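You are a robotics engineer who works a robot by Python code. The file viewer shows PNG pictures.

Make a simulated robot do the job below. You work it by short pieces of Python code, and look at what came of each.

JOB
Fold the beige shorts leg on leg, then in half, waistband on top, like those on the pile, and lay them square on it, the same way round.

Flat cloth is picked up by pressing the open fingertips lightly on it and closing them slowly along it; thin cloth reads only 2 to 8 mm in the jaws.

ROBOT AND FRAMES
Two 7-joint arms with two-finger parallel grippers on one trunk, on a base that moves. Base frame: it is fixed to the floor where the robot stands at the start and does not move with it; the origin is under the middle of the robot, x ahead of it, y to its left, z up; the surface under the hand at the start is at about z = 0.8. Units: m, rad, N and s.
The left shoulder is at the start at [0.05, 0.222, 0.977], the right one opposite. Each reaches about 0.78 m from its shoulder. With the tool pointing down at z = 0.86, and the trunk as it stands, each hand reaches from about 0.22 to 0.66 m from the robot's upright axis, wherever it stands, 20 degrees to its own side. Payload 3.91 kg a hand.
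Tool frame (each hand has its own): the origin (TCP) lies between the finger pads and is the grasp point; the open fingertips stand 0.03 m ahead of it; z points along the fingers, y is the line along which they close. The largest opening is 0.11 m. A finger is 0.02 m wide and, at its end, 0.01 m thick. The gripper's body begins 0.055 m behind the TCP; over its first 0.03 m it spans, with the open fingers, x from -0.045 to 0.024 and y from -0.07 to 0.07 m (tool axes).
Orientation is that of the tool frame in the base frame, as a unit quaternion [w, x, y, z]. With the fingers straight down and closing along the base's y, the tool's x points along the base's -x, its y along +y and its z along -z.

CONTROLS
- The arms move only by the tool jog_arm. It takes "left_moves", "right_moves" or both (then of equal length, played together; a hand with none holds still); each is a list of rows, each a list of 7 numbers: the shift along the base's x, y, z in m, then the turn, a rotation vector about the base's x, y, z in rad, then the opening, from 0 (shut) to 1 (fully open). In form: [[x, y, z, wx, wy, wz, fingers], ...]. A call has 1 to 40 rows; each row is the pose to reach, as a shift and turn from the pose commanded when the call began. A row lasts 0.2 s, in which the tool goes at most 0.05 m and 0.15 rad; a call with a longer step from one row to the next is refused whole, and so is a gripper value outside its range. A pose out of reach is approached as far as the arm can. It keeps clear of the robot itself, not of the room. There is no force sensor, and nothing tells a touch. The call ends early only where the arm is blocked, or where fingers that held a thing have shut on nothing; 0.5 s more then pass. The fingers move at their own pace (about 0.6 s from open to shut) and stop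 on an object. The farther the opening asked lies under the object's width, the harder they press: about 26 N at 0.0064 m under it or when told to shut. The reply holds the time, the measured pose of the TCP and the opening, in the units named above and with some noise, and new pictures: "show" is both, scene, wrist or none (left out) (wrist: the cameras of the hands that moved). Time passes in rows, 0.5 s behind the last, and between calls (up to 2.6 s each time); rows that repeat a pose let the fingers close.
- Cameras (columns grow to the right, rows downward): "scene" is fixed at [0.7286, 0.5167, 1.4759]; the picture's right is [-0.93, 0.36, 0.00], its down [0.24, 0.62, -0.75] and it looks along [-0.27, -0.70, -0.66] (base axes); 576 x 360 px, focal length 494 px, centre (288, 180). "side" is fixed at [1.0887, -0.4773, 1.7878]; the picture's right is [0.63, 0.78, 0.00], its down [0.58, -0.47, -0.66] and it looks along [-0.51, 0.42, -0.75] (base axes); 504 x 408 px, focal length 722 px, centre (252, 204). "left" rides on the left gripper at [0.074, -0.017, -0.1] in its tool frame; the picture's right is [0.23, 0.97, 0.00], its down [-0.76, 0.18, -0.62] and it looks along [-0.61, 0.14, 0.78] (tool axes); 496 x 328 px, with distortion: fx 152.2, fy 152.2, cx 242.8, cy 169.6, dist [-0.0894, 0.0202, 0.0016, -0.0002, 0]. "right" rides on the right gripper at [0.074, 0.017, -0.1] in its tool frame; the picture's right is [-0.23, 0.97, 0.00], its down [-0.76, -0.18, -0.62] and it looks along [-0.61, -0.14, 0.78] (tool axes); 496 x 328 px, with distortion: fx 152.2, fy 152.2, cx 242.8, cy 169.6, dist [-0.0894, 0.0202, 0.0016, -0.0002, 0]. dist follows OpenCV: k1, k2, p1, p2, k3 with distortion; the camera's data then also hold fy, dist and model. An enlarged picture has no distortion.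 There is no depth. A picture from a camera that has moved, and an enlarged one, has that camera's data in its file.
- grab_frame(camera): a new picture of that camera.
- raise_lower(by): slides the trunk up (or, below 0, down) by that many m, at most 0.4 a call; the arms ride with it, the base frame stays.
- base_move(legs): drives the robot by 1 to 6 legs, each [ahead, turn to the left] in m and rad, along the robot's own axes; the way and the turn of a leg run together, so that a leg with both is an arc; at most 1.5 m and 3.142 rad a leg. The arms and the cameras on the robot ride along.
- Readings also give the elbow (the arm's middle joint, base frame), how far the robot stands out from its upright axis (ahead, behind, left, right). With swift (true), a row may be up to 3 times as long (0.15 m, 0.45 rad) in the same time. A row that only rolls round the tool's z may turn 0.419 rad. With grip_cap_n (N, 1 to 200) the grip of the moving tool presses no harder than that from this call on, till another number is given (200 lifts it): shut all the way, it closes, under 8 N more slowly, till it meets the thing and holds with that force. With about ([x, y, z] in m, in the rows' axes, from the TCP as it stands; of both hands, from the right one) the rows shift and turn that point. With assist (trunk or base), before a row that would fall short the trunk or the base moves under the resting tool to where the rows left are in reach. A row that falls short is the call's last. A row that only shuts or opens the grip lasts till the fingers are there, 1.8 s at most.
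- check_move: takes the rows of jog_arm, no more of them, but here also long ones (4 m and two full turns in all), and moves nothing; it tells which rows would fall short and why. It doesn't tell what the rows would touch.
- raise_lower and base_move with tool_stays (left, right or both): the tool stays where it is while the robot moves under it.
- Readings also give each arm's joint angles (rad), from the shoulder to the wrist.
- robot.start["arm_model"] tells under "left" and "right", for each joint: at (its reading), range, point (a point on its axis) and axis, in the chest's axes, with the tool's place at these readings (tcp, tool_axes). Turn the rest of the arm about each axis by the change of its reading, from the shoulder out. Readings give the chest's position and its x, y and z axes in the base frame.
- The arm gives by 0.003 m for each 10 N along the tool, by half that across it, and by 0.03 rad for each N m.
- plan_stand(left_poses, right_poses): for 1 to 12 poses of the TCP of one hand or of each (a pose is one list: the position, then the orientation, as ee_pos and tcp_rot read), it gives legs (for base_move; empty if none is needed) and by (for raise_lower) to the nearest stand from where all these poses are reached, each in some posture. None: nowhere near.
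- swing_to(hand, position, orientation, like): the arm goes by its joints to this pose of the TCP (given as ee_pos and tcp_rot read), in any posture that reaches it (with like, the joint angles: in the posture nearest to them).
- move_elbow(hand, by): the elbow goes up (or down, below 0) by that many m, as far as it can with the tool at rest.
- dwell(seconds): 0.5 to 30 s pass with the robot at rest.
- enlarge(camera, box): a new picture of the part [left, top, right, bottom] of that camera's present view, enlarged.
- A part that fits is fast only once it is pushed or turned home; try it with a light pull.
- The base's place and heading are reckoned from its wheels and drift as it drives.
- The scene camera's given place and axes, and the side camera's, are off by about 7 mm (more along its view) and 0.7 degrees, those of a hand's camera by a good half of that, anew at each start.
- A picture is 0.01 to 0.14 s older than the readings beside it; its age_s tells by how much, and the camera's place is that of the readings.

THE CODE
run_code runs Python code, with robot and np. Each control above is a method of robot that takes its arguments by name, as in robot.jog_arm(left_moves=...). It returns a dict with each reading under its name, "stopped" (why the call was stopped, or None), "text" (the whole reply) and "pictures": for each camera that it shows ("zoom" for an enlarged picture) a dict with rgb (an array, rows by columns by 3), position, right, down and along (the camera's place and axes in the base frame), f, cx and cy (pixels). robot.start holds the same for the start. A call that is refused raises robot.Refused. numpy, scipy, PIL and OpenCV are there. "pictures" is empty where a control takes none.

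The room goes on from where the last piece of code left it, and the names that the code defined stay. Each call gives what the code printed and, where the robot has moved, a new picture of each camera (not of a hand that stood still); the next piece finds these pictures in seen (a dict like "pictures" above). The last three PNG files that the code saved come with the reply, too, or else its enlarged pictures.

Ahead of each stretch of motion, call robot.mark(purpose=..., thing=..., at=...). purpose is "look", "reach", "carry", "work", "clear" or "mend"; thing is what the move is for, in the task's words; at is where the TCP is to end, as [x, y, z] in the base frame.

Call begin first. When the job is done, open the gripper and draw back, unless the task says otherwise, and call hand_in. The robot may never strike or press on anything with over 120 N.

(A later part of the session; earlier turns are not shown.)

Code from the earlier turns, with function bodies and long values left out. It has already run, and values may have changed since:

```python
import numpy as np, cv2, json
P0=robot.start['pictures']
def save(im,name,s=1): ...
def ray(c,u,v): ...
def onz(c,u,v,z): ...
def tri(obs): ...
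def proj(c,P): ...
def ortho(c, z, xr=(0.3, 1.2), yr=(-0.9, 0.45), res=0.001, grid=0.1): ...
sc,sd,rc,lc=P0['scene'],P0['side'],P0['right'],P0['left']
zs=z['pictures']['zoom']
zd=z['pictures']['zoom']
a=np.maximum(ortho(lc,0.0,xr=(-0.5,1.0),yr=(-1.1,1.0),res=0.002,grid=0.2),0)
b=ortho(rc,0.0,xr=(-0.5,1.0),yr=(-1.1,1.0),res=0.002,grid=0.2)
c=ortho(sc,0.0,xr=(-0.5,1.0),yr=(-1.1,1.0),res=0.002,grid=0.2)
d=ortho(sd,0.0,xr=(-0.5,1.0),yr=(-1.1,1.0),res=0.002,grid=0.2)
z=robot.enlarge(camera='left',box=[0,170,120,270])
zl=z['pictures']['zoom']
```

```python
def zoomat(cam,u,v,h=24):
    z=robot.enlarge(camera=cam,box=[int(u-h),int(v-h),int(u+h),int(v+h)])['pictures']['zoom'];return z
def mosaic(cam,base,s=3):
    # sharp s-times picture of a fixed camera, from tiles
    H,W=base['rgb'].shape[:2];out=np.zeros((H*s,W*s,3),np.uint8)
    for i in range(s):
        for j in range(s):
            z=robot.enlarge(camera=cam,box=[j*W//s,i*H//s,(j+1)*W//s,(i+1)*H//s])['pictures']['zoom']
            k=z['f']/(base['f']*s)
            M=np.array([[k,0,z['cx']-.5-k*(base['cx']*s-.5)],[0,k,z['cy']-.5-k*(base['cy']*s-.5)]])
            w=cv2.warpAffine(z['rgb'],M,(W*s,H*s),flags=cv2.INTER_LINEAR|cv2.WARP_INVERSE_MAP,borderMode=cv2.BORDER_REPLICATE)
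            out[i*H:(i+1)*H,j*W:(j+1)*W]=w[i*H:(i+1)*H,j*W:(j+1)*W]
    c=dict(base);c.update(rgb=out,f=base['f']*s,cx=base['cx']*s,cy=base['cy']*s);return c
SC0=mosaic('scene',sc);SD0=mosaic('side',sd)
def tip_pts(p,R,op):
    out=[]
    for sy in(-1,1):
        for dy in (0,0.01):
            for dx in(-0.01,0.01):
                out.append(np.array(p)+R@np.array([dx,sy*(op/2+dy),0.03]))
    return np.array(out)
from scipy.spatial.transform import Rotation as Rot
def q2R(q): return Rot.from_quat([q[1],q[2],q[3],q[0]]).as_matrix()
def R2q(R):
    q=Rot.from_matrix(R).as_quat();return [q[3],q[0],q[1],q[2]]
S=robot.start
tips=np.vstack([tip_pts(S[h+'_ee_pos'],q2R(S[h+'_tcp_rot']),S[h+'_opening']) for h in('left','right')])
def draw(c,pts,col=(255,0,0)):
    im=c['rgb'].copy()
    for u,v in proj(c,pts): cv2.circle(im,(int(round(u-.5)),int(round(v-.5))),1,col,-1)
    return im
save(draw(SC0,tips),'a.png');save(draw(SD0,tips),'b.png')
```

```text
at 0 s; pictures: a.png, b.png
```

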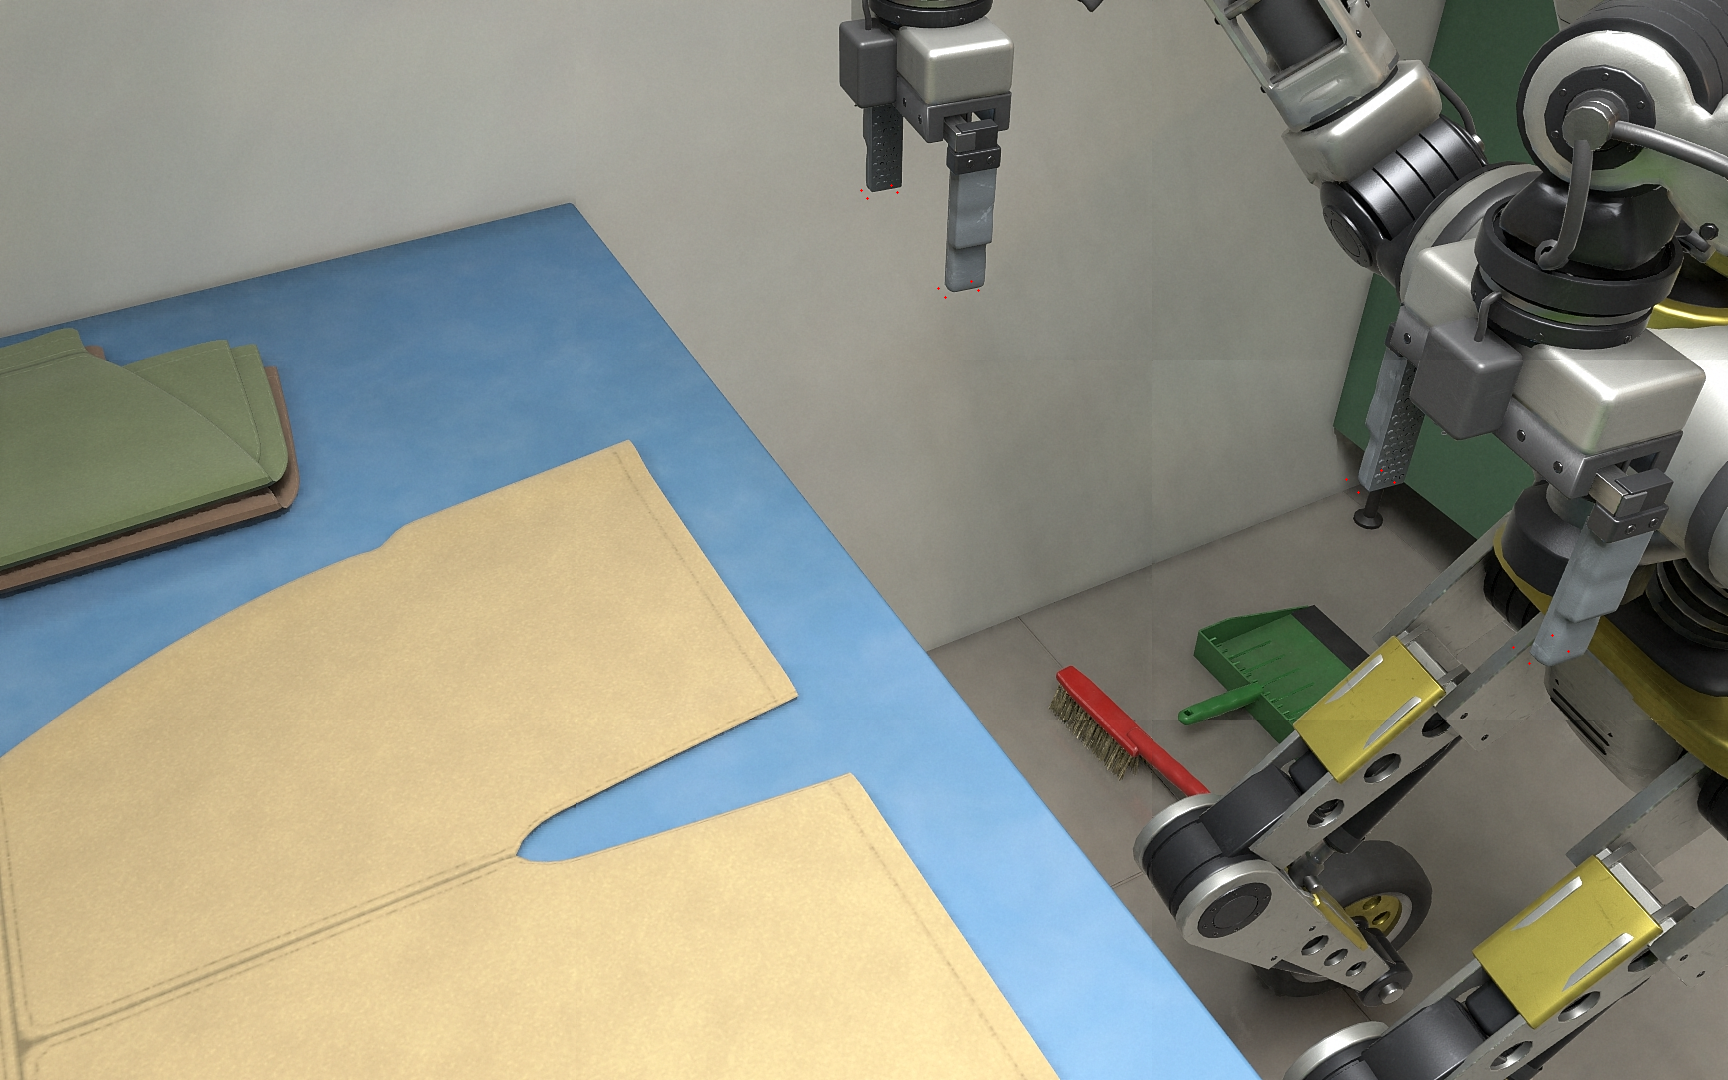

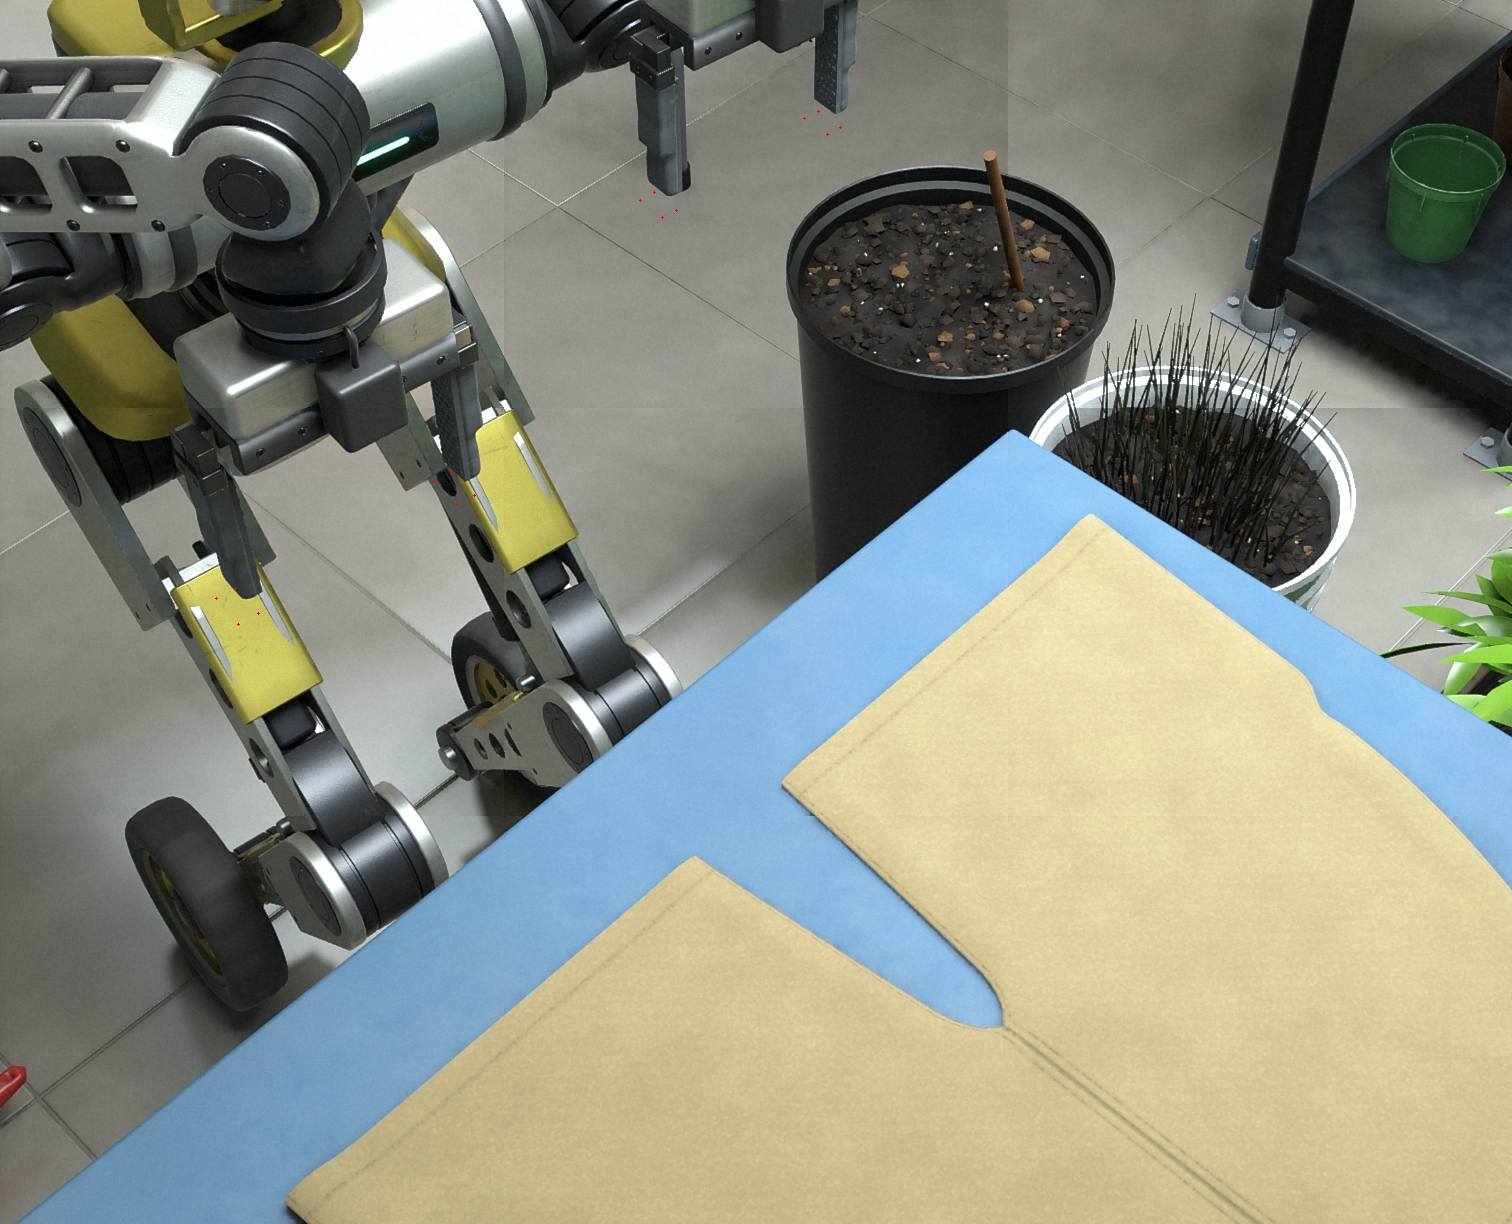

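```python
ZR1=robot.enlarge(camera='right',box=[80,90,260,210])['pictures']['zoom']
ZR2=robot.enlarge(camera='right',box=[270,60,460,190])['pictures']['zoom']
ZL1=robot.enlarge(camera='left',box=[40,110,340,220])['pictures']['zoom']
ZL2=zl
def tipsof(h,S): return tip_pts(S[h+'_ee_pos'],q2R(S[h+'_tcp_rot']),S[h+'_opening'])
save(draw(ZR1,tipsof('right',S)),'a.png',3);save(draw(ZR2,tipsof('right',S)),'b.png',3);save(draw(ZL1,tipsof('left',S)),'c.png',3)
print(np.round(proj(SC0,tips)).tolist());print(np.round(proj(SD0,tips)).tolist())
```

```text
[[1359.0, 492.0], [1394.0, 483.0], [1346.0, 480.0], [1382.0, 471.0], [1514.0, 647.0], [1552.0, 635.0], [1530.0, 663.0], [1569.0, 651.0], [867.0, 198.0], [898.0, 193.0], [861.0, 191.0], [892.0, 185.0], [939.0, 288.0], [972.0, 282.0], [946.0, 297.0], [979.0, 291.0]]
[[676.0, 210.0], [654.0, 193.0], [662.0, 218.0], [640.0, 200.0], [827.0, 135.0], [805.0, 118.0], [841.0, 128.0], [818.0, 112.0], [258.0, 614.0], [236.0, 589.0], [239.0, 624.0], [217.0, 599.0], [458.0, 505.0], [434.0, 482.0], [475.0, 496.0], [452.0, 473.0]]
at 0 s; pictures: a.png, b.png, c.png
```

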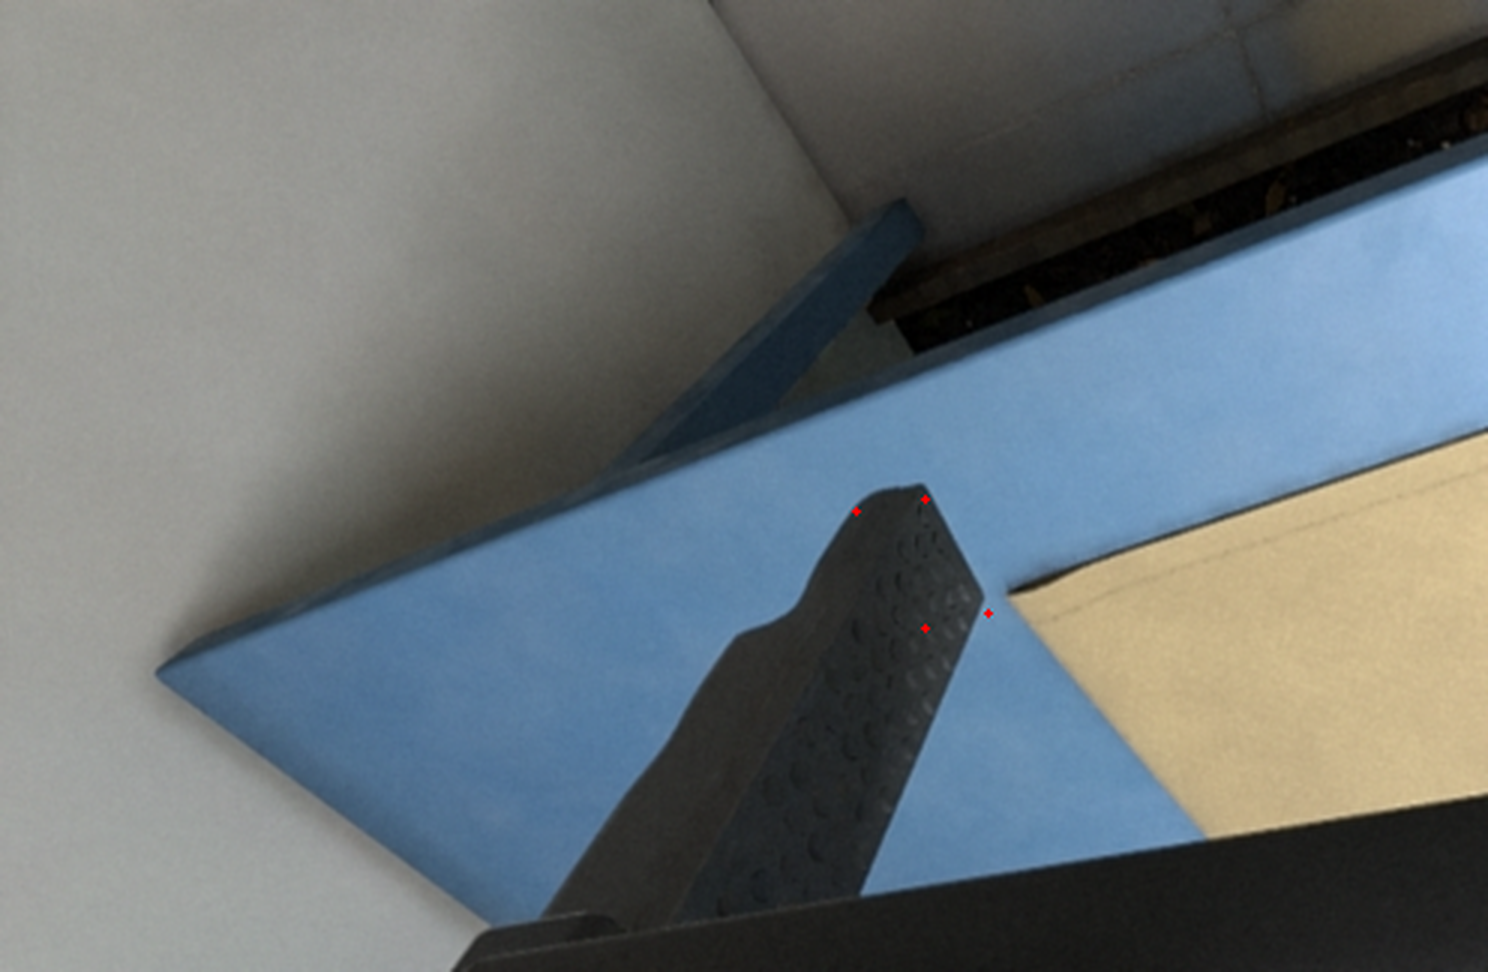

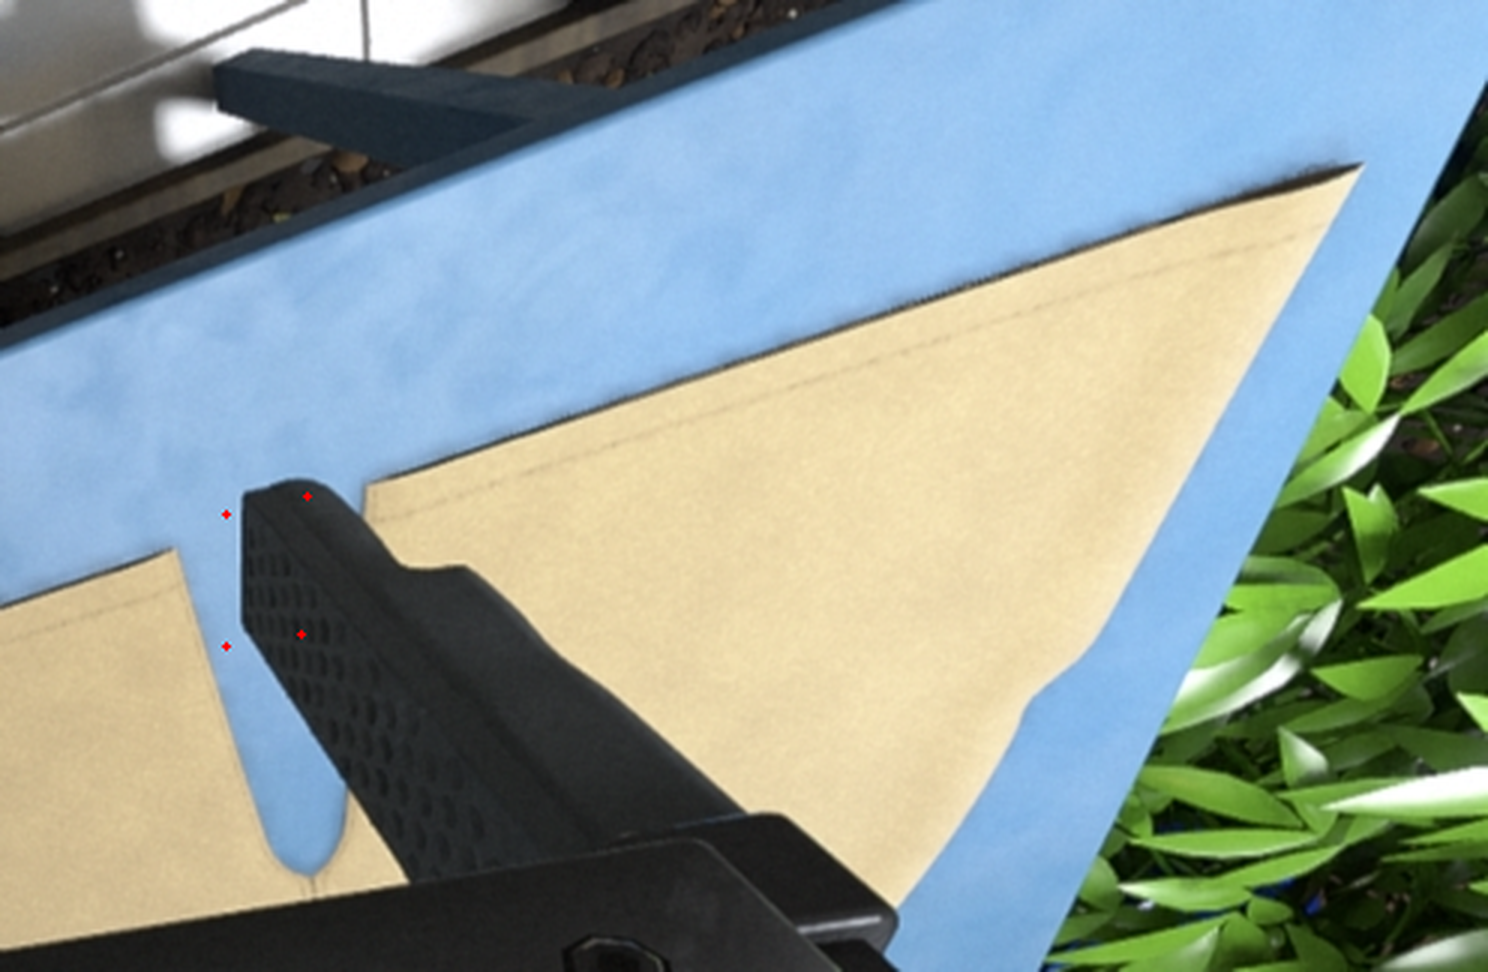

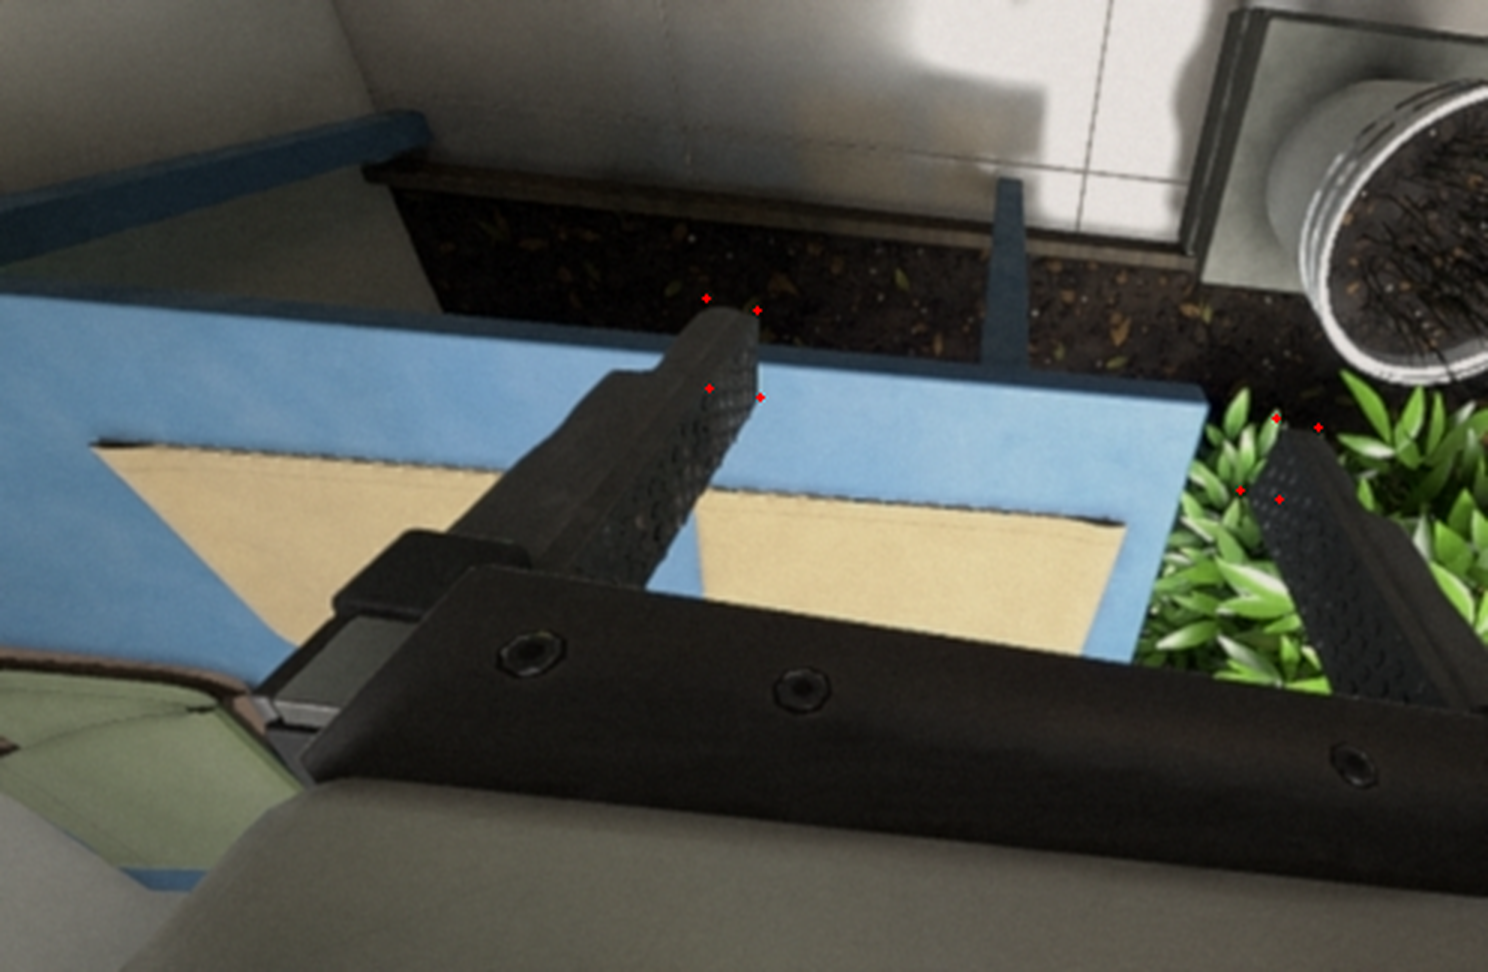

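```python
from scipy.optimize import least_squares
def corr(c,p,Rref=None):
    # p: shift(3), rotvec(3) in the camera's own axes
    A=np.stack([c['right'],c['down'],c['along']],1)
    U,_,Vt=np.linalg.svd(A);A=U@Vt
    d=dict(c);d['position']=np.array(c['position'])+A@p[:3]
    B=A@Rot.from_rotvec(p[3:]).as_matrix()
    d['right'],d['down'],d['along']=B[:,0],B[:,1],B[:,2];return d
for z_ in (ZR1,ZR2,ZL1,ZL2): print(np.round(z_['along'],3),z_['f'],z_['cx'],z_['cy'])
OBS=[]
def add(cam,c,s,d,sig):
    for k,(u,v) in d.items(): OBS.append((cam,c,k,u/s,v/s,sig/s))
add('scene',SC0,1,dict(Rout=(629,440),Rin=(798,697),Lin=(851,773),crotch=(517,853),TR=(573,203),g1=(226,340),g2=(256,345),b1=(276,367),gw=(77,329),gs=(86,351),gf=(275,483),t8=(870,191),t9=(901,187),t0=(1369,492),t1=(1403,482)),1.5)
add('side',SD0,1,dict(Rout=(286,1199),Rin=(695,856),Lin=(782,783),Lout=(1092,514),crotch=(1003,1025),TL=(1013,429),t5=(815,97),t4=(837,114),t12=(467,480)),1.5)
add('right',ZR1,3,dict(TR=(156,674),Rout=(1007,594),t9=(923,484),t8=(984,597)),3)
add('right',ZR2,3,dict(Rin=(174,549),Lin=(366,485),Lout=(1365,163),crotch=(307,876),t13=(243,493),t12=(243,622)),3)
add('left',ZL1,3,dict(Rout=(91,443),Lout=(1126,523),TL=(1208,404),t1=(757,318),t0=(759,400),t5=(1283,428),t4=(1248,495)),3)
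add('left',ZL2,2,dict(g1=(257,226),g2=(258,203),b1=(298,174),gw=(273,319),gs=(331,317),gf=(612,254)),3)
names=sorted({o[2] for o in OBS if not(o[2][0]=='t' and o[2][1].isdigit())})
cams=['scene','side','left','right']
x0=np.concatenate([np.zeros(24)]+[tri([(o[1],o[3],o[4]) for o in OBS if o[2]==n])[0] for n in names]+[[0,0]])
def res(x):
    r=[]
    for cam,c,k,u,v,s in OBS:
        i=cams.index(cam);cc=corr(c,x[6*i:6*i+6])
        if k in names: P=x[24+3*names.index(k):][:3]
        else:
            j=int(k[1:]);P=tips[j]+np.array([0,(1 if (j//4)%2 else -1)*x[-2],x[-1]]);s*=1.5
        r+=list((proj(cc,P)[0]-[u,v])/s)
    for i in range(4):
        f=1 if i<2 else .55
        r+=list(x[6*i:6*i+3]/(f*np.array([.004,.004,.007])))+list(x[6*i+3:6*i+6]/(f*.008))
    g=lambda n:x[24+3*names.index(n)+2]
    r+=[(g('TR')-g('TL'))/.0005,(g('Rin')-g('Lin'))/.0007,(g('crotch')-g('Lin'))/.0007,(g('Rin')-g('TL')-.003)/.002,x[-1]/.001,x[-2]/.001]
    return np.array(r)
sol=least_squares(res,x0,x_scale=0.01);x=sol.x
print(sol.cost,np.round(x[:24].reshape(4,6),4),x[-2:])
CC={c:x[6*i:6*i+6] for i,c in enumerate(cams)}
PT={n:x[24+3*i:27+3*i] for i,n in enumerate(names)}
e=PT['TL']-PT['TR'];TH=np.arctan2(-e[0],e[1]);print('theta',np.degrees(TH))
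RT=Rot.from_rotvec([0,0,TH]).as_matrix()
T=lambda p:np.array(p)@RT   # base->table
B=lambda p:np.array(p)@RT.T
cov=np.linalg.inv(sol.jac.T@sol.jac)
for i,n in enumerate(names): print(n,np.round(PT[n],4),np.round(T(PT[n]),4),np.round(np.sqrt(np.diag(cov)[24+3*i:27+3*i]),4))
```

```text
[ 0.606 -0.142 -0.783] 373.2 446.8 216.9
[ 0.606 -0.142 -0.783] 345.8 -56.6 274.4
[ 0.606  0.142 -0.783] 230.8 341.0 170.8
[ 0.606  0.142 -0.783] 445.4 825.6 1.0
13.781873601894638 [[ 0.0006 -0.002   0.0089 -0.003  -0.0027 -0.0023]
 [-0.001   0.0052 -0.0007 -0.0053 -0.0027 -0.0018]
 [-0.0016 -0.0008  0.0003  0.0034  0.0057  0.0021]
 [-0.0006  0.0022  0.0006 -0.0029 -0.0013  0.0021]] [0.00093568 0.00010194]
theta 7.337010389074986
Lin [ 0.5358 -0.0136  0.802 ] [ 0.5296 -0.0819  0.802 ] [0.001  0.0009 0.0016]
Lout [0.4998 0.2659 0.8067] [0.5297 0.1999 0.8067] [0.0011 0.0016 0.002 ]
Rin [ 0.5446 -0.0818  0.8018] [ 0.5297 -0.1507  0.8018] [0.001  0.0009 0.0016]
Rout [ 0.5805 -0.361   0.8068] [ 0.5296 -0.4321  0.8068] [0.0012 0.0013 0.0019]
TL [0.4079 0.2864 0.7985] [0.4412 0.232  0.7985] [0.0014 0.0016 0.002 ]
TR [ 0.5403 -0.7414  0.7985] [ 0.4412 -0.8044  0.7985] [0.0018 0.0042 0.0021]
b1 [ 0.8162 -0.5582  0.8032] [ 0.7382 -0.6579  0.8032] [0.0023 0.0049 0.0036]
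crotch [ 0.7274 -0.0244  0.8024] [ 0.7183 -0.1171  0.8024] [0.0013 0.0011 0.0017]
g1 [ 0.8475 -0.5788  0.822 ] [ 0.7666 -0.6823  0.822 ] [0.0024 0.005  0.0036]
g2 [ 0.8264 -0.5684  0.8192] [ 0.747  -0.6693  0.8192] [0.0023 0.0049 0.0035]
gf [ 0.8245 -0.38    0.8244] [ 0.7693 -0.4821  0.8244] [0.002  0.0037 0.0032]
gs [ 0.9492 -0.5978  0.8233] [ 0.8651 -0.7141  0.8233] [0.0029 0.0055 0.0039]
gw [ 0.9558 -0.6315  0.8249] [ 0.8673 -0.7484  0.8249] [0.003  0.0058 0.0039]
at 0 s; pictures: none, as the robot has not moved
```

```python
def fix(cam,c): return corr(c,CC[cam])
def toT(c):
    d=dict(c)
    for k in('position','right','down','along'): d[k]=T(c[k])
    return d
def orthoT(cam,c,z,ur=(0.4,1.2),vr=(-0.85,0.3),res=0.001,grid=0.05): return ortho(toT(fix(cam,c)),z,ur,vr,res,grid)
a=orthoT('scene',SC0,0.802);b=orthoT('side',SD0,0.802)
m=(a.sum(2,keepdims=True)>330)
save(np.where(m,a,np.maximum(a,b)),'a.png',1.4)
a=orthoT('scene',SC0,0.823,(0.7,1.15),(-0.82,-0.42),0.0005);b=orthoT('left',ZL2,0.823,(0.7,1.15),(-0.82,-0.42),0.0005)
save(np.hstack([a,b]),'b.png')
s_,d_=fix('scene',SC0),fix('side',SD0)
for n,p,q in [('Ryel front outer',(1294,724),(246,722)),('Ryel front inner',(1340,780),(322,682)),('Lyel fo',(1474,951),(510,572)),('Lyel f2',(1535,1026),(578,537)),('Rwheel top',(1368,845),(178,802))]:
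    print(n,tri([(s_,*p),(d_,*q)]))
for n,c,p,z in [('side wheel bottom',d_,(245,1005),0.02),('side wheel centre',d_,(182,915),0.1),('scene wheel centre',s_,(1362,925),0.1),('brush',s_,(1205,795),0.02),('brush',s_,(1065,670),0.03),('brush side',d_,(20,1075),0.02)]:
    print(n,onz(c,*p,z),T(onz(c,*p,z)))
for y in(-0.15,-0.17,-0.19):
    o,d=ray(d_,45,440);print('hip',o+d*(y-o[1])/d[1]); o,d=ray(d_,150,437);print('pelvis',o+d*(y+0.06-o[1])/d[1])
```

```text
Ryel front outer (array([ 0.08271863, -0.15215371,  0.51825389]), [0.0005397833684635396, 0.0005397833684634895])
Ryel front inner (array([ 0.08140986, -0.08728571,  0.51566119]), [0.0009459188990374764, 0.000945918899037611])
Lyel fo (array([0.08185454, 0.08589393, 0.51741246]), [0.00044106474045345584, 0.00044106474045337355])
Lyel f2 (array([0.08075425, 0.15128968, 0.51458026]), [0.0011778492645826428, 0.0011778492645826623])
Rwheel top (array([-0.08275699, -0.17400808,  0.2518364 ]), [0.006021895674662027, 0.006021895674661928])
side wheel bottom [-0.02298662 -0.1939197   0.02      ] [-0.04756298 -0.1893964   0.02      ]
side wheel centre [-0.09166075 -0.20377326  0.1       ] [-0.11693317 -0.19039923  0.1       ]
scene wheel centre [-0.10643208 -0.16869193  0.1       ] [-0.12710349 -0.15371877  0.1       ]
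brush [-0.08397307 -0.43635837  0.02      ] [-0.13901079 -0.42206173  0.02      ]
brush [-0.01230449 -0.68117445  0.03      ] [-0.09919333 -0.67402576  0.03      ]
brush side [-0.08820673 -0.39022693  0.02      ] [-0.13731856 -0.37576735  0.02      ]
hip [-0.20730002 -0.15        0.58847301]
pelvis [-0.14016923 -0.09        0.60583443]
hip [-0.12878983 -0.17        0.6607952 ]
pelvis [-0.07714634 -0.11        0.66616596]
hip [-0.05027965 -0.19        0.73311739]
pelvis [-0.01412345 -0.13        0.7264975 ]
at 0 s; pictures: a.png, b.png
```

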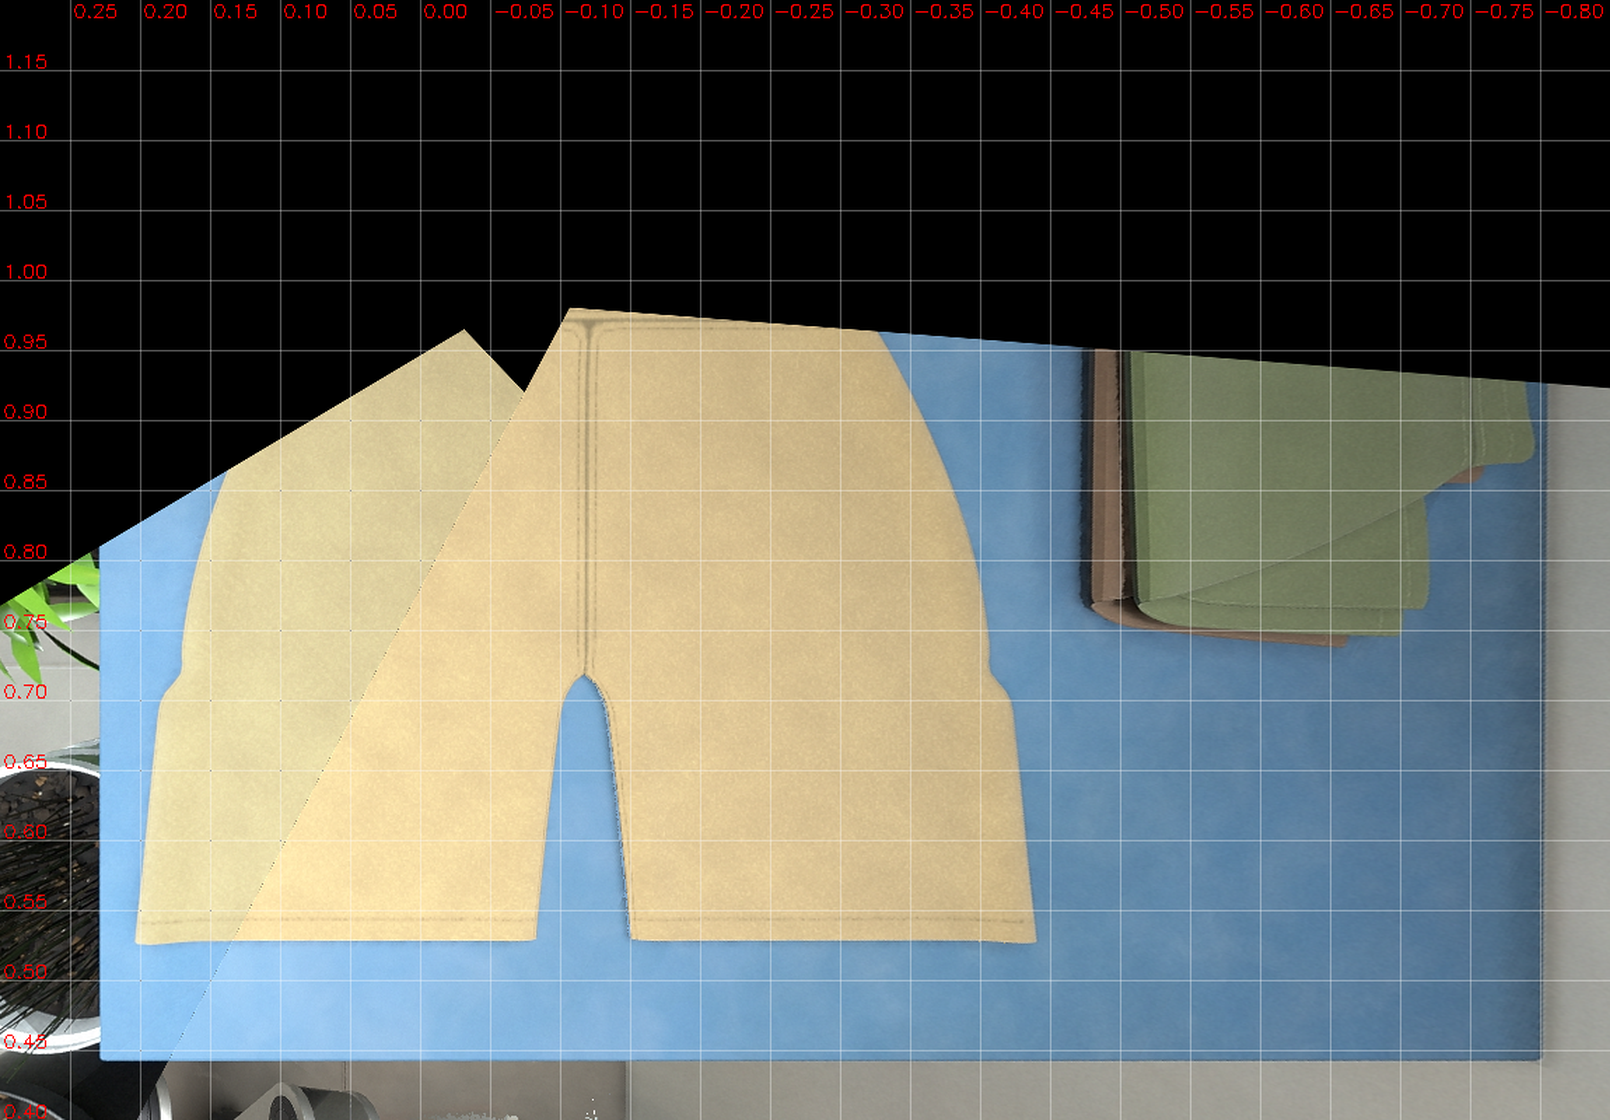

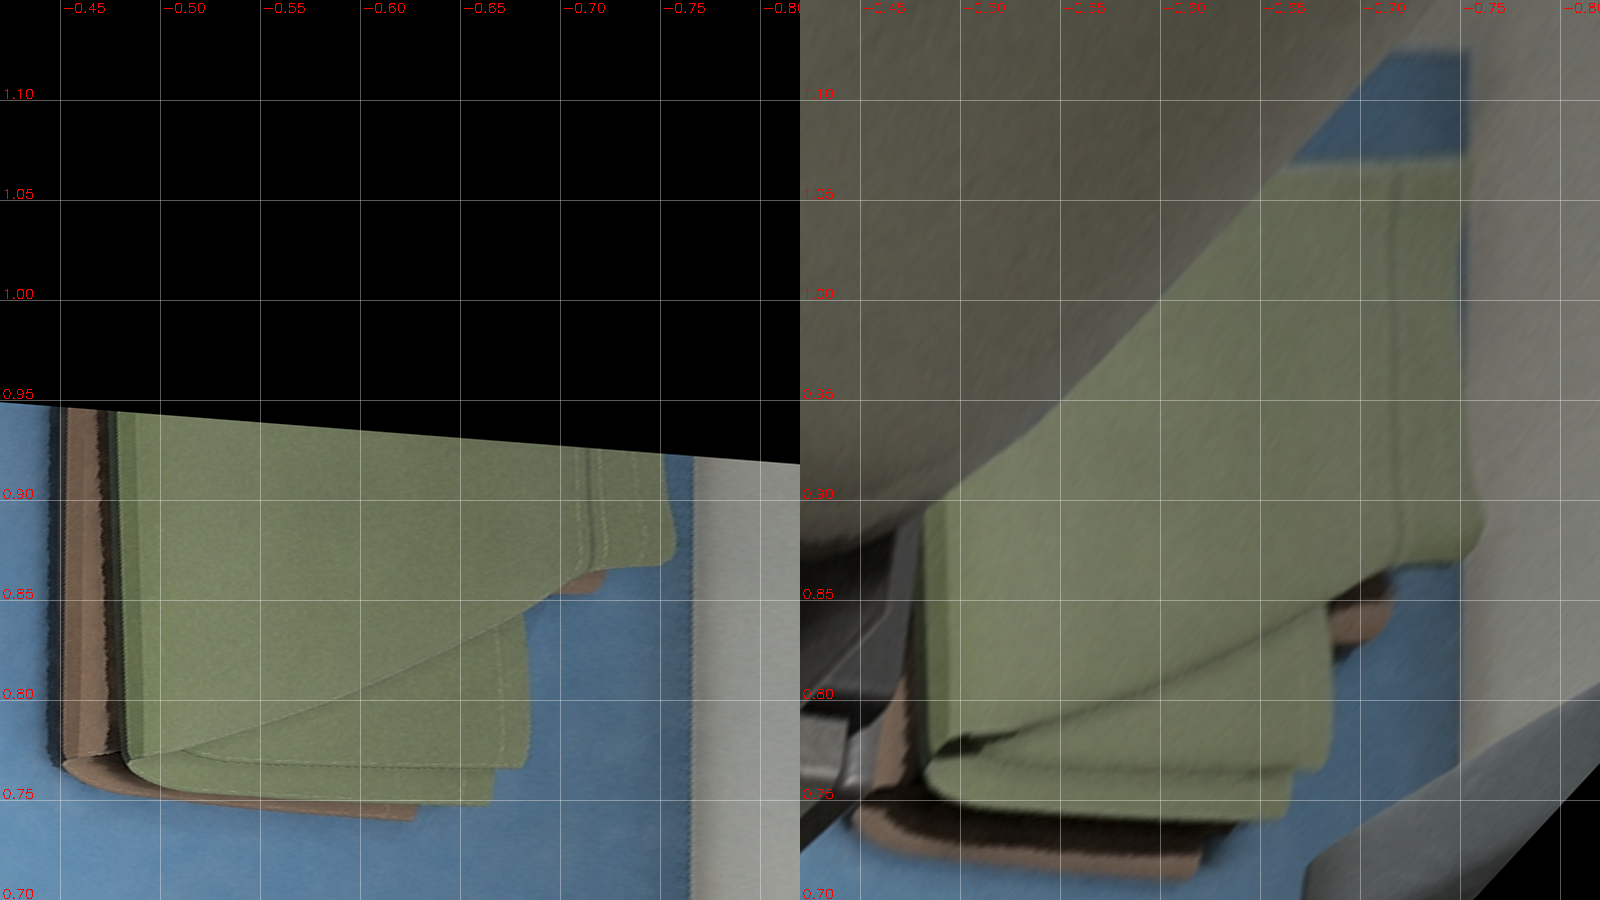

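```python
for n,p,y in [('front cover',(1590,720),0),('yellow front',(1650,690),0),('black top front',(1668,660),0),('bellows front',(1665,600),0),('Rhip grey',(1535,520),-0.12),('Rhip yellow',(1500,550),-0.12)]:
    o,d=ray(s_,*p);print(n,np.round(o+d*(y-o[1])/d[1],3))
for n,p,y in [('led',(385,152),0),('yellow low',(150,437),-0.1),('neck',(262,50),0)]:
    o,d=ray(d_,*p);print(n,np.round(o+d*(y-o[1])/d[1],3))
Rdown=np.diag([-1.,1,-1])
def Rz(a): return Rot.from_rotvec([0,0,np.radians(a)]).as_matrix()
def Ry(a): return Rot.from_rotvec([0,np.radians(a),0]).as_matrix()
def Rx(a): return Rot.from_rotvec([np.radians(a),0,0]).as_matrix()
def ori(az,tilt=0,roll=0):
    # table frame: fingers lean toward azimuth az by tilt; closing axis level and square to az; then roll about table u
    return Rx(roll)@Rz(az)@Ry(-tilt)@Rdown
def poseB(tip,R): return list(B(np.array(tip)-0.03*R[:,2]))+R2q(RT@R)
def standof(legs,s=(0,0,0)):
    x,y,h=s
    for a,t in legs:
        if abs(t)<1e-6: x+=a*np.cos(h);y+=a*np.sin(h)
        else: x+=a/t*(np.sin(h+t)-np.sin(h));y+=-a/t*(np.cos(h+t)-np.cos(h))
        h+=t
    p=T([x,y,0]);return np.round([p[0],p[1],np.degrees(h-TH)],3)
for nm,L,R_ in [('start',[poseB([.55,.17,.81],ori(0))],[poseB([.985,.06,.81],ori(15,35))]),
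  ('start vertical',[poseB([.55,.17,.81],ori(0))],[poseB([.985,.06,.81],ori(15,0))]),
  ('end',None,[poseB([.985,-.29,.82],ori(15,35,30))]),
  ('far',None,[poseB([1.08,-.29,.82],ori(0,0,0))]),
  ('pile',[poseB([1.03,-.7,1.08],ori(-90,45)),poseB([1.03,-.48,.85],ori(-90,45))],[poseB([.8,-.7,1.08],ori(-90,45)),poseB([.8,-.48,.85],ori(-90,45))])]:
    try:
        kw={}
        if L: kw['left_poses']=L
        if R_: kw['right_poses']=R_
        r=robot.plan_stand(**kw);print(nm,r['text'], standof(r['legs']) if r.get('legs') is not None else None)
    except Exception as e: print(nm,e)
```

```text
front cover [-0.054  0.     0.628]
yellow front [-0.105  0.     0.642]
black top front [-0.108  0.     0.673]
bellows front [-0.072  0.     0.747]
Rhip grey [-0.066 -0.12   0.728]
Rhip yellow [-0.041 -0.12   0.704]
led [0.151 0.    1.005]
yellow low [-0.109 -0.1    0.636]
neck [0.009 0.    0.999]
start legs: [[0.0, -0.321], [0.2372, 0.0], [0.0, 1.368]]
by: 0.1 [ 0.214 -0.103 52.652]
start vertical legs: None
by: None None
end legs: [[0.0, -0.588], [0.2704, 0.0], [0.0, 1.635]]
by: 0.0 [ 0.204 -0.177 52.652]
far legs: None
by: None None
pile legs: None
by: None None
at 0 s; pictures: scene, side
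```

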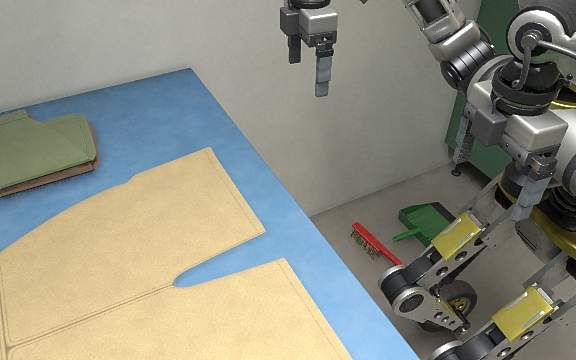

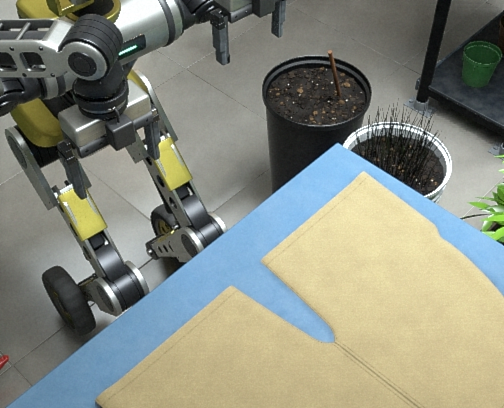

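```python
for u in (0.7,0.75,0.8,0.85,0.9,0.95,1.0):
    r=robot.plan_stand(left_poses=[poseB([u,-.05,.81],ori(0))],right_poses=[poseB([u,-.45,.81],ori(0))])
    print(u,standof(r['legs']) if r.get('legs') is not None else None,r.get('by'))
for u in (0.8,0.85,0.9,0.95,1.0,1.05):
    r=robot.plan_stand(right_poses=[poseB([u,-.3,.81],ori(0))])
    print(u,standof(r['legs']) if r.get('legs') is not None else None,r.get('by'))
p0=np.array(S['right_ee_pos'])
for t in (0,20,35,45):
  for X in (0.58,0.62,0.66,0.70,0.74,0.78):
    R=ori(0,t);p=np.array([X,-0.222,0.803])-0.03*R[:,2]
    r=robot.check_move(right_moves=[list(p-p0)+list(Rot.from_matrix(R@Rdown.T).as_rotvec())+[1]])
    print(t,X,'wrist dist %.3f'%np.linalg.norm(p-0.19*R[:,2]-[.05,-.222,.977]),r['text'][:230].replace('\n',' | '))
```

```text
0.7 [ 0.204 -0.177 -7.337] 0.0
0.75 [ 0.25  -0.41   7.674] 0.0
0.8 [ 0.25  -0.41   7.674] 0.0
0.85 None None
0.9 None None
0.95 None None
1.0 None None
0.8 [ 0.214 -0.103 22.686] 0.0
0.85 [ 0.214 -0.103 52.652] 0.0
0.9 [ 0.214 -0.103 52.652] 0.0
0.95 [ 0.25  -0.41  82.675] 0.0
1.0 [ 0.25  -0.41  82.675] 0.0
1.05 None None
0 0.58 wrist dist 0.532 every row is in reach
0 0.62 wrist dist 0.572 every row is in reach
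0 0.66 wrist dist 0.612 right hand would fall short: row 1 (row 1: joint 7 at its end (1 is at the shoulder); short by 0.037 m and 0.0 rad; no clear posture reaches the last pose from here; it does with the base 0.1 m ahead and 0.0 to the left; it does w
0 0.7 wrist dist 0.652 right hand would fall short: row 1 (row 1: joint 7 at its end (1 is at the shoulder); short by 0.098 m and 0.0 rad; no clear posture reaches the last pose from here; it does with the base 0.2 m ahead and 0.0 to the left; with assi
0 0.74 wrist dist 0.692 right hand would fall short: row 1 (row 1: joint 7 at its end (1 is at the shoulder); short by 0.149 m and 0.0 rad; no clear posture reaches the last pose from here; it does with the base 0.2 m ahead and 0.0 to the left; with assi
0 0.78 wrist dist 0.731 right hand would fall short: row 1 (row 1: joint 7 at its end (1 is at the shoulder); short by 0.199 m and 0.0 rad; no clear posture reaches the last pose from here; it does with the base 0.2 m ahead and 0.0 to the left; with assi
20 0.58 wrist dist 0.456 every row is in reach
20 0.62 wrist dist 0.496 every row is in reach
20 0.66 wrist dist 0.536 every row is in reach
20 0.7 wrist dist 0.576 every row is in reach
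20 0.74 wrist dist 0.616 right hand would fall short: row 1 (row 1: joint 7 at its end (1 is at the shoulder); short by 0.05 m and 0.035 rad; no clear posture reaches the last pose from here; it does with the base 0.1 m ahead and 0.0 to the left; it does 
20 0.78 wrist dist 0.656 right hand would fall short: row 1 (row 1: joint 7 at its end (1 is at the shoulder); short by 0.117 m and 0.087 rad; no clear posture reaches the last pose from here; it does with the base 0.2 m ahead and 0.0 to the left; with as
35 0.58 wrist dist 0.404 every row is in reach
35 0.62 wrist dist 0.444 every row is in reach
35 0.66 wrist dist 0.484 every row is in reach
35 0.7 wrist dist 0.524 every row is in reach
35 0.74 wrist dist 0.564 every row is in reach
35 0.78 wrist dist 0.604 right hand would fall short: row 1 (row 1: joint 7 at its end (1 is at the shoulder); short by 0.031 m and 0.052 rad; no clear posture reaches the last pose from here; it does with the base 0.1 m ahead and 0.0 to the left; it does
45 0.58 wrist dist 0.375 every row is in reach
45 0.62 wrist dist 0.415 every row is in reach
45 0.66 wrist dist 0.455 every row is in reach
45 0.7 wrist dist 0.495 every row is in reach
45 0.74 wrist dist 0.535 every row is in reach
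45 0.78 wrist dist 0.575 every row is in reach
at 0 s; pictures: scene, side
```

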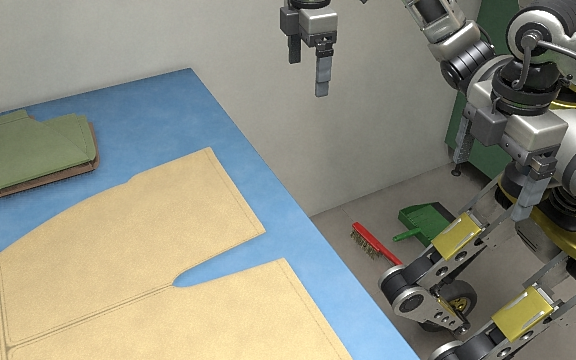

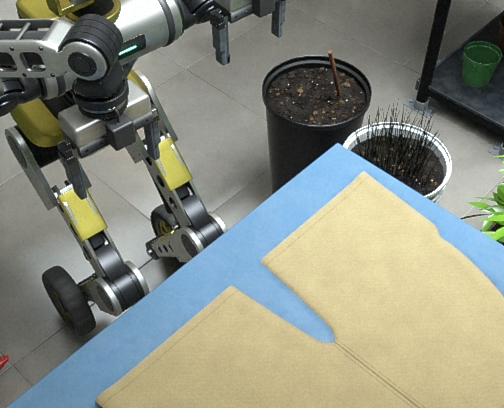

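```python
ST=dict(robot.start)
def upd(r):
    global ST
    for k,v in r.items():
        if k not in('pictures','text'): ST[k]=v
    return r
def cur_stand():
    x,y,h=ST['robot x, y, heading'];p=T([x,y,0]);return np.array([p[0],p[1],np.degrees(h-TH)])
def emu(seq,hands=('left','right')):
    # seq: list of (stand(u,v,deg[,dz]), (tipL,RL), (tipR,RR)) in the table frame -> rows for the robot as it now stands
    x,y,h=ST['robot x, y, heading'];Rc=Rz(np.degrees(h));oc=np.array([x,y,0])
    rows={'left':[],'right':[]}
    for st,L,R_ in seq:
        Rs=Rz(st[2]);o=np.array([st[0],st[1],st[3] if len(st)>3 else 0])
        for hd,(tip,R) in(('left',L),('right',R_)):
            p=Rc@Rs.T@(np.array(tip)-0.03*R[:,2]-o)+oc;Rr=Rc@Rs.T@R
            rows[hd].append(list(p-ST[hd+'_ee_pos'])+list(Rot.from_matrix(Rr@q2R(ST[hd+'_tcp_rot']).T).as_rotvec())+[.5])
    try: return robot.check_move(**{h+'_moves':rows[h] for h in hands})['text']
    except robot.Refused as e: return 'REFUSED '+str(e)
VC=-0.117;ZT=0.80
def arc(u,r,al,z0=0.803,z1=0.822,k=0.10):
    a=np.radians(al);rho=r*(1-k*abs(np.sin(2*a)))
    return np.array([u,VC+rho*np.cos(a),z0+(z1-z0)*al/180+0.95*rho*np.sin(a)])
def fold1seq(s1,s2,s3,alt=100,alL=130,tL=-10,rollL=25,az=20,tR=38,rollR=30):
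    Lp=lambda a:(arc(0.555,0.275,a),ori(0,tL,rollL*max(0,a-90)/90))
    Rp=lambda a:(arc(0.985,0.16,a),ori(az,tR,rollR*a/180))
    up=lambda P:(P[0]+[0,0,.1],P[1])
    seq=[(s1,up(Lp(0)),up(Rp(0)))]+[(s1,Lp(a),Rp(a)) for a in(0,30,60,alt)]
    seq+=[(np.array(s1)+(np.array(s2)-s1)*f,Lp(alt),Rp(alt)) for f in(.33,.66,1)]
    seq+=[(s2,Lp(alt+(alL-alt)*f),Rp(alt+(180-alt)*f)) for f in(.33,.66,1)]
    Rw=(np.array([0.80,-0.60,0.95]),ori(10,25))
    seq+=[(s2,Lp(alL),Rw)]
    seq+=[(s3,Lp(a),Rw) for a in(alL,(alL+180)/2,180)]
    return seq
for s1,s2,s3 in [((.30,-.28,45),(.30,-.28,0),(.30,-.28,0)),((.30,-.28,45),(.30,-.28,0),(.30,-.28,-20)),((.31,-.30,45),(.31,-.30,-3),(.31,-.30,-3))]:
    print(s1,s2,s3,emu(fold1seq(s1,s2,s3)),'\n')
```

```text
(0.3, -0.28, 45) (0.3, -0.28, 0) (0.3, -0.28, 0) left hand would fall short: row 15 (row 15: the arm would meet the robot's body; short by 0.031 m and 0.035 rad; another posture of the arm reaches the last pose; with assist the robot looks for a place from which the rows are in reach) 

(0.3, -0.28, 45) (0.3, -0.28, 0) (0.3, -0.28, -20) every row is in reach 

(0.31, -0.3, 45) (0.31, -0.3, -3) (0.31, -0.3, -3) left hand would fall short: row 10 (row 10: the arm would meet the robot's body; short by 0.026 m and 0.017 rad; another posture of the arm reaches the last pose; with assist the robot looks for a place from which the rows are in reach)
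right hand would fall short: row 8 (row 8: joint 2 at its end (1 is at the shoulder); short by 0.032 m and 0.052 rad; another posture of the arm reaches the last pose; with assist the robot looks for a place from which the rows are in reach)
at 0 s; pictures: scene, side
```

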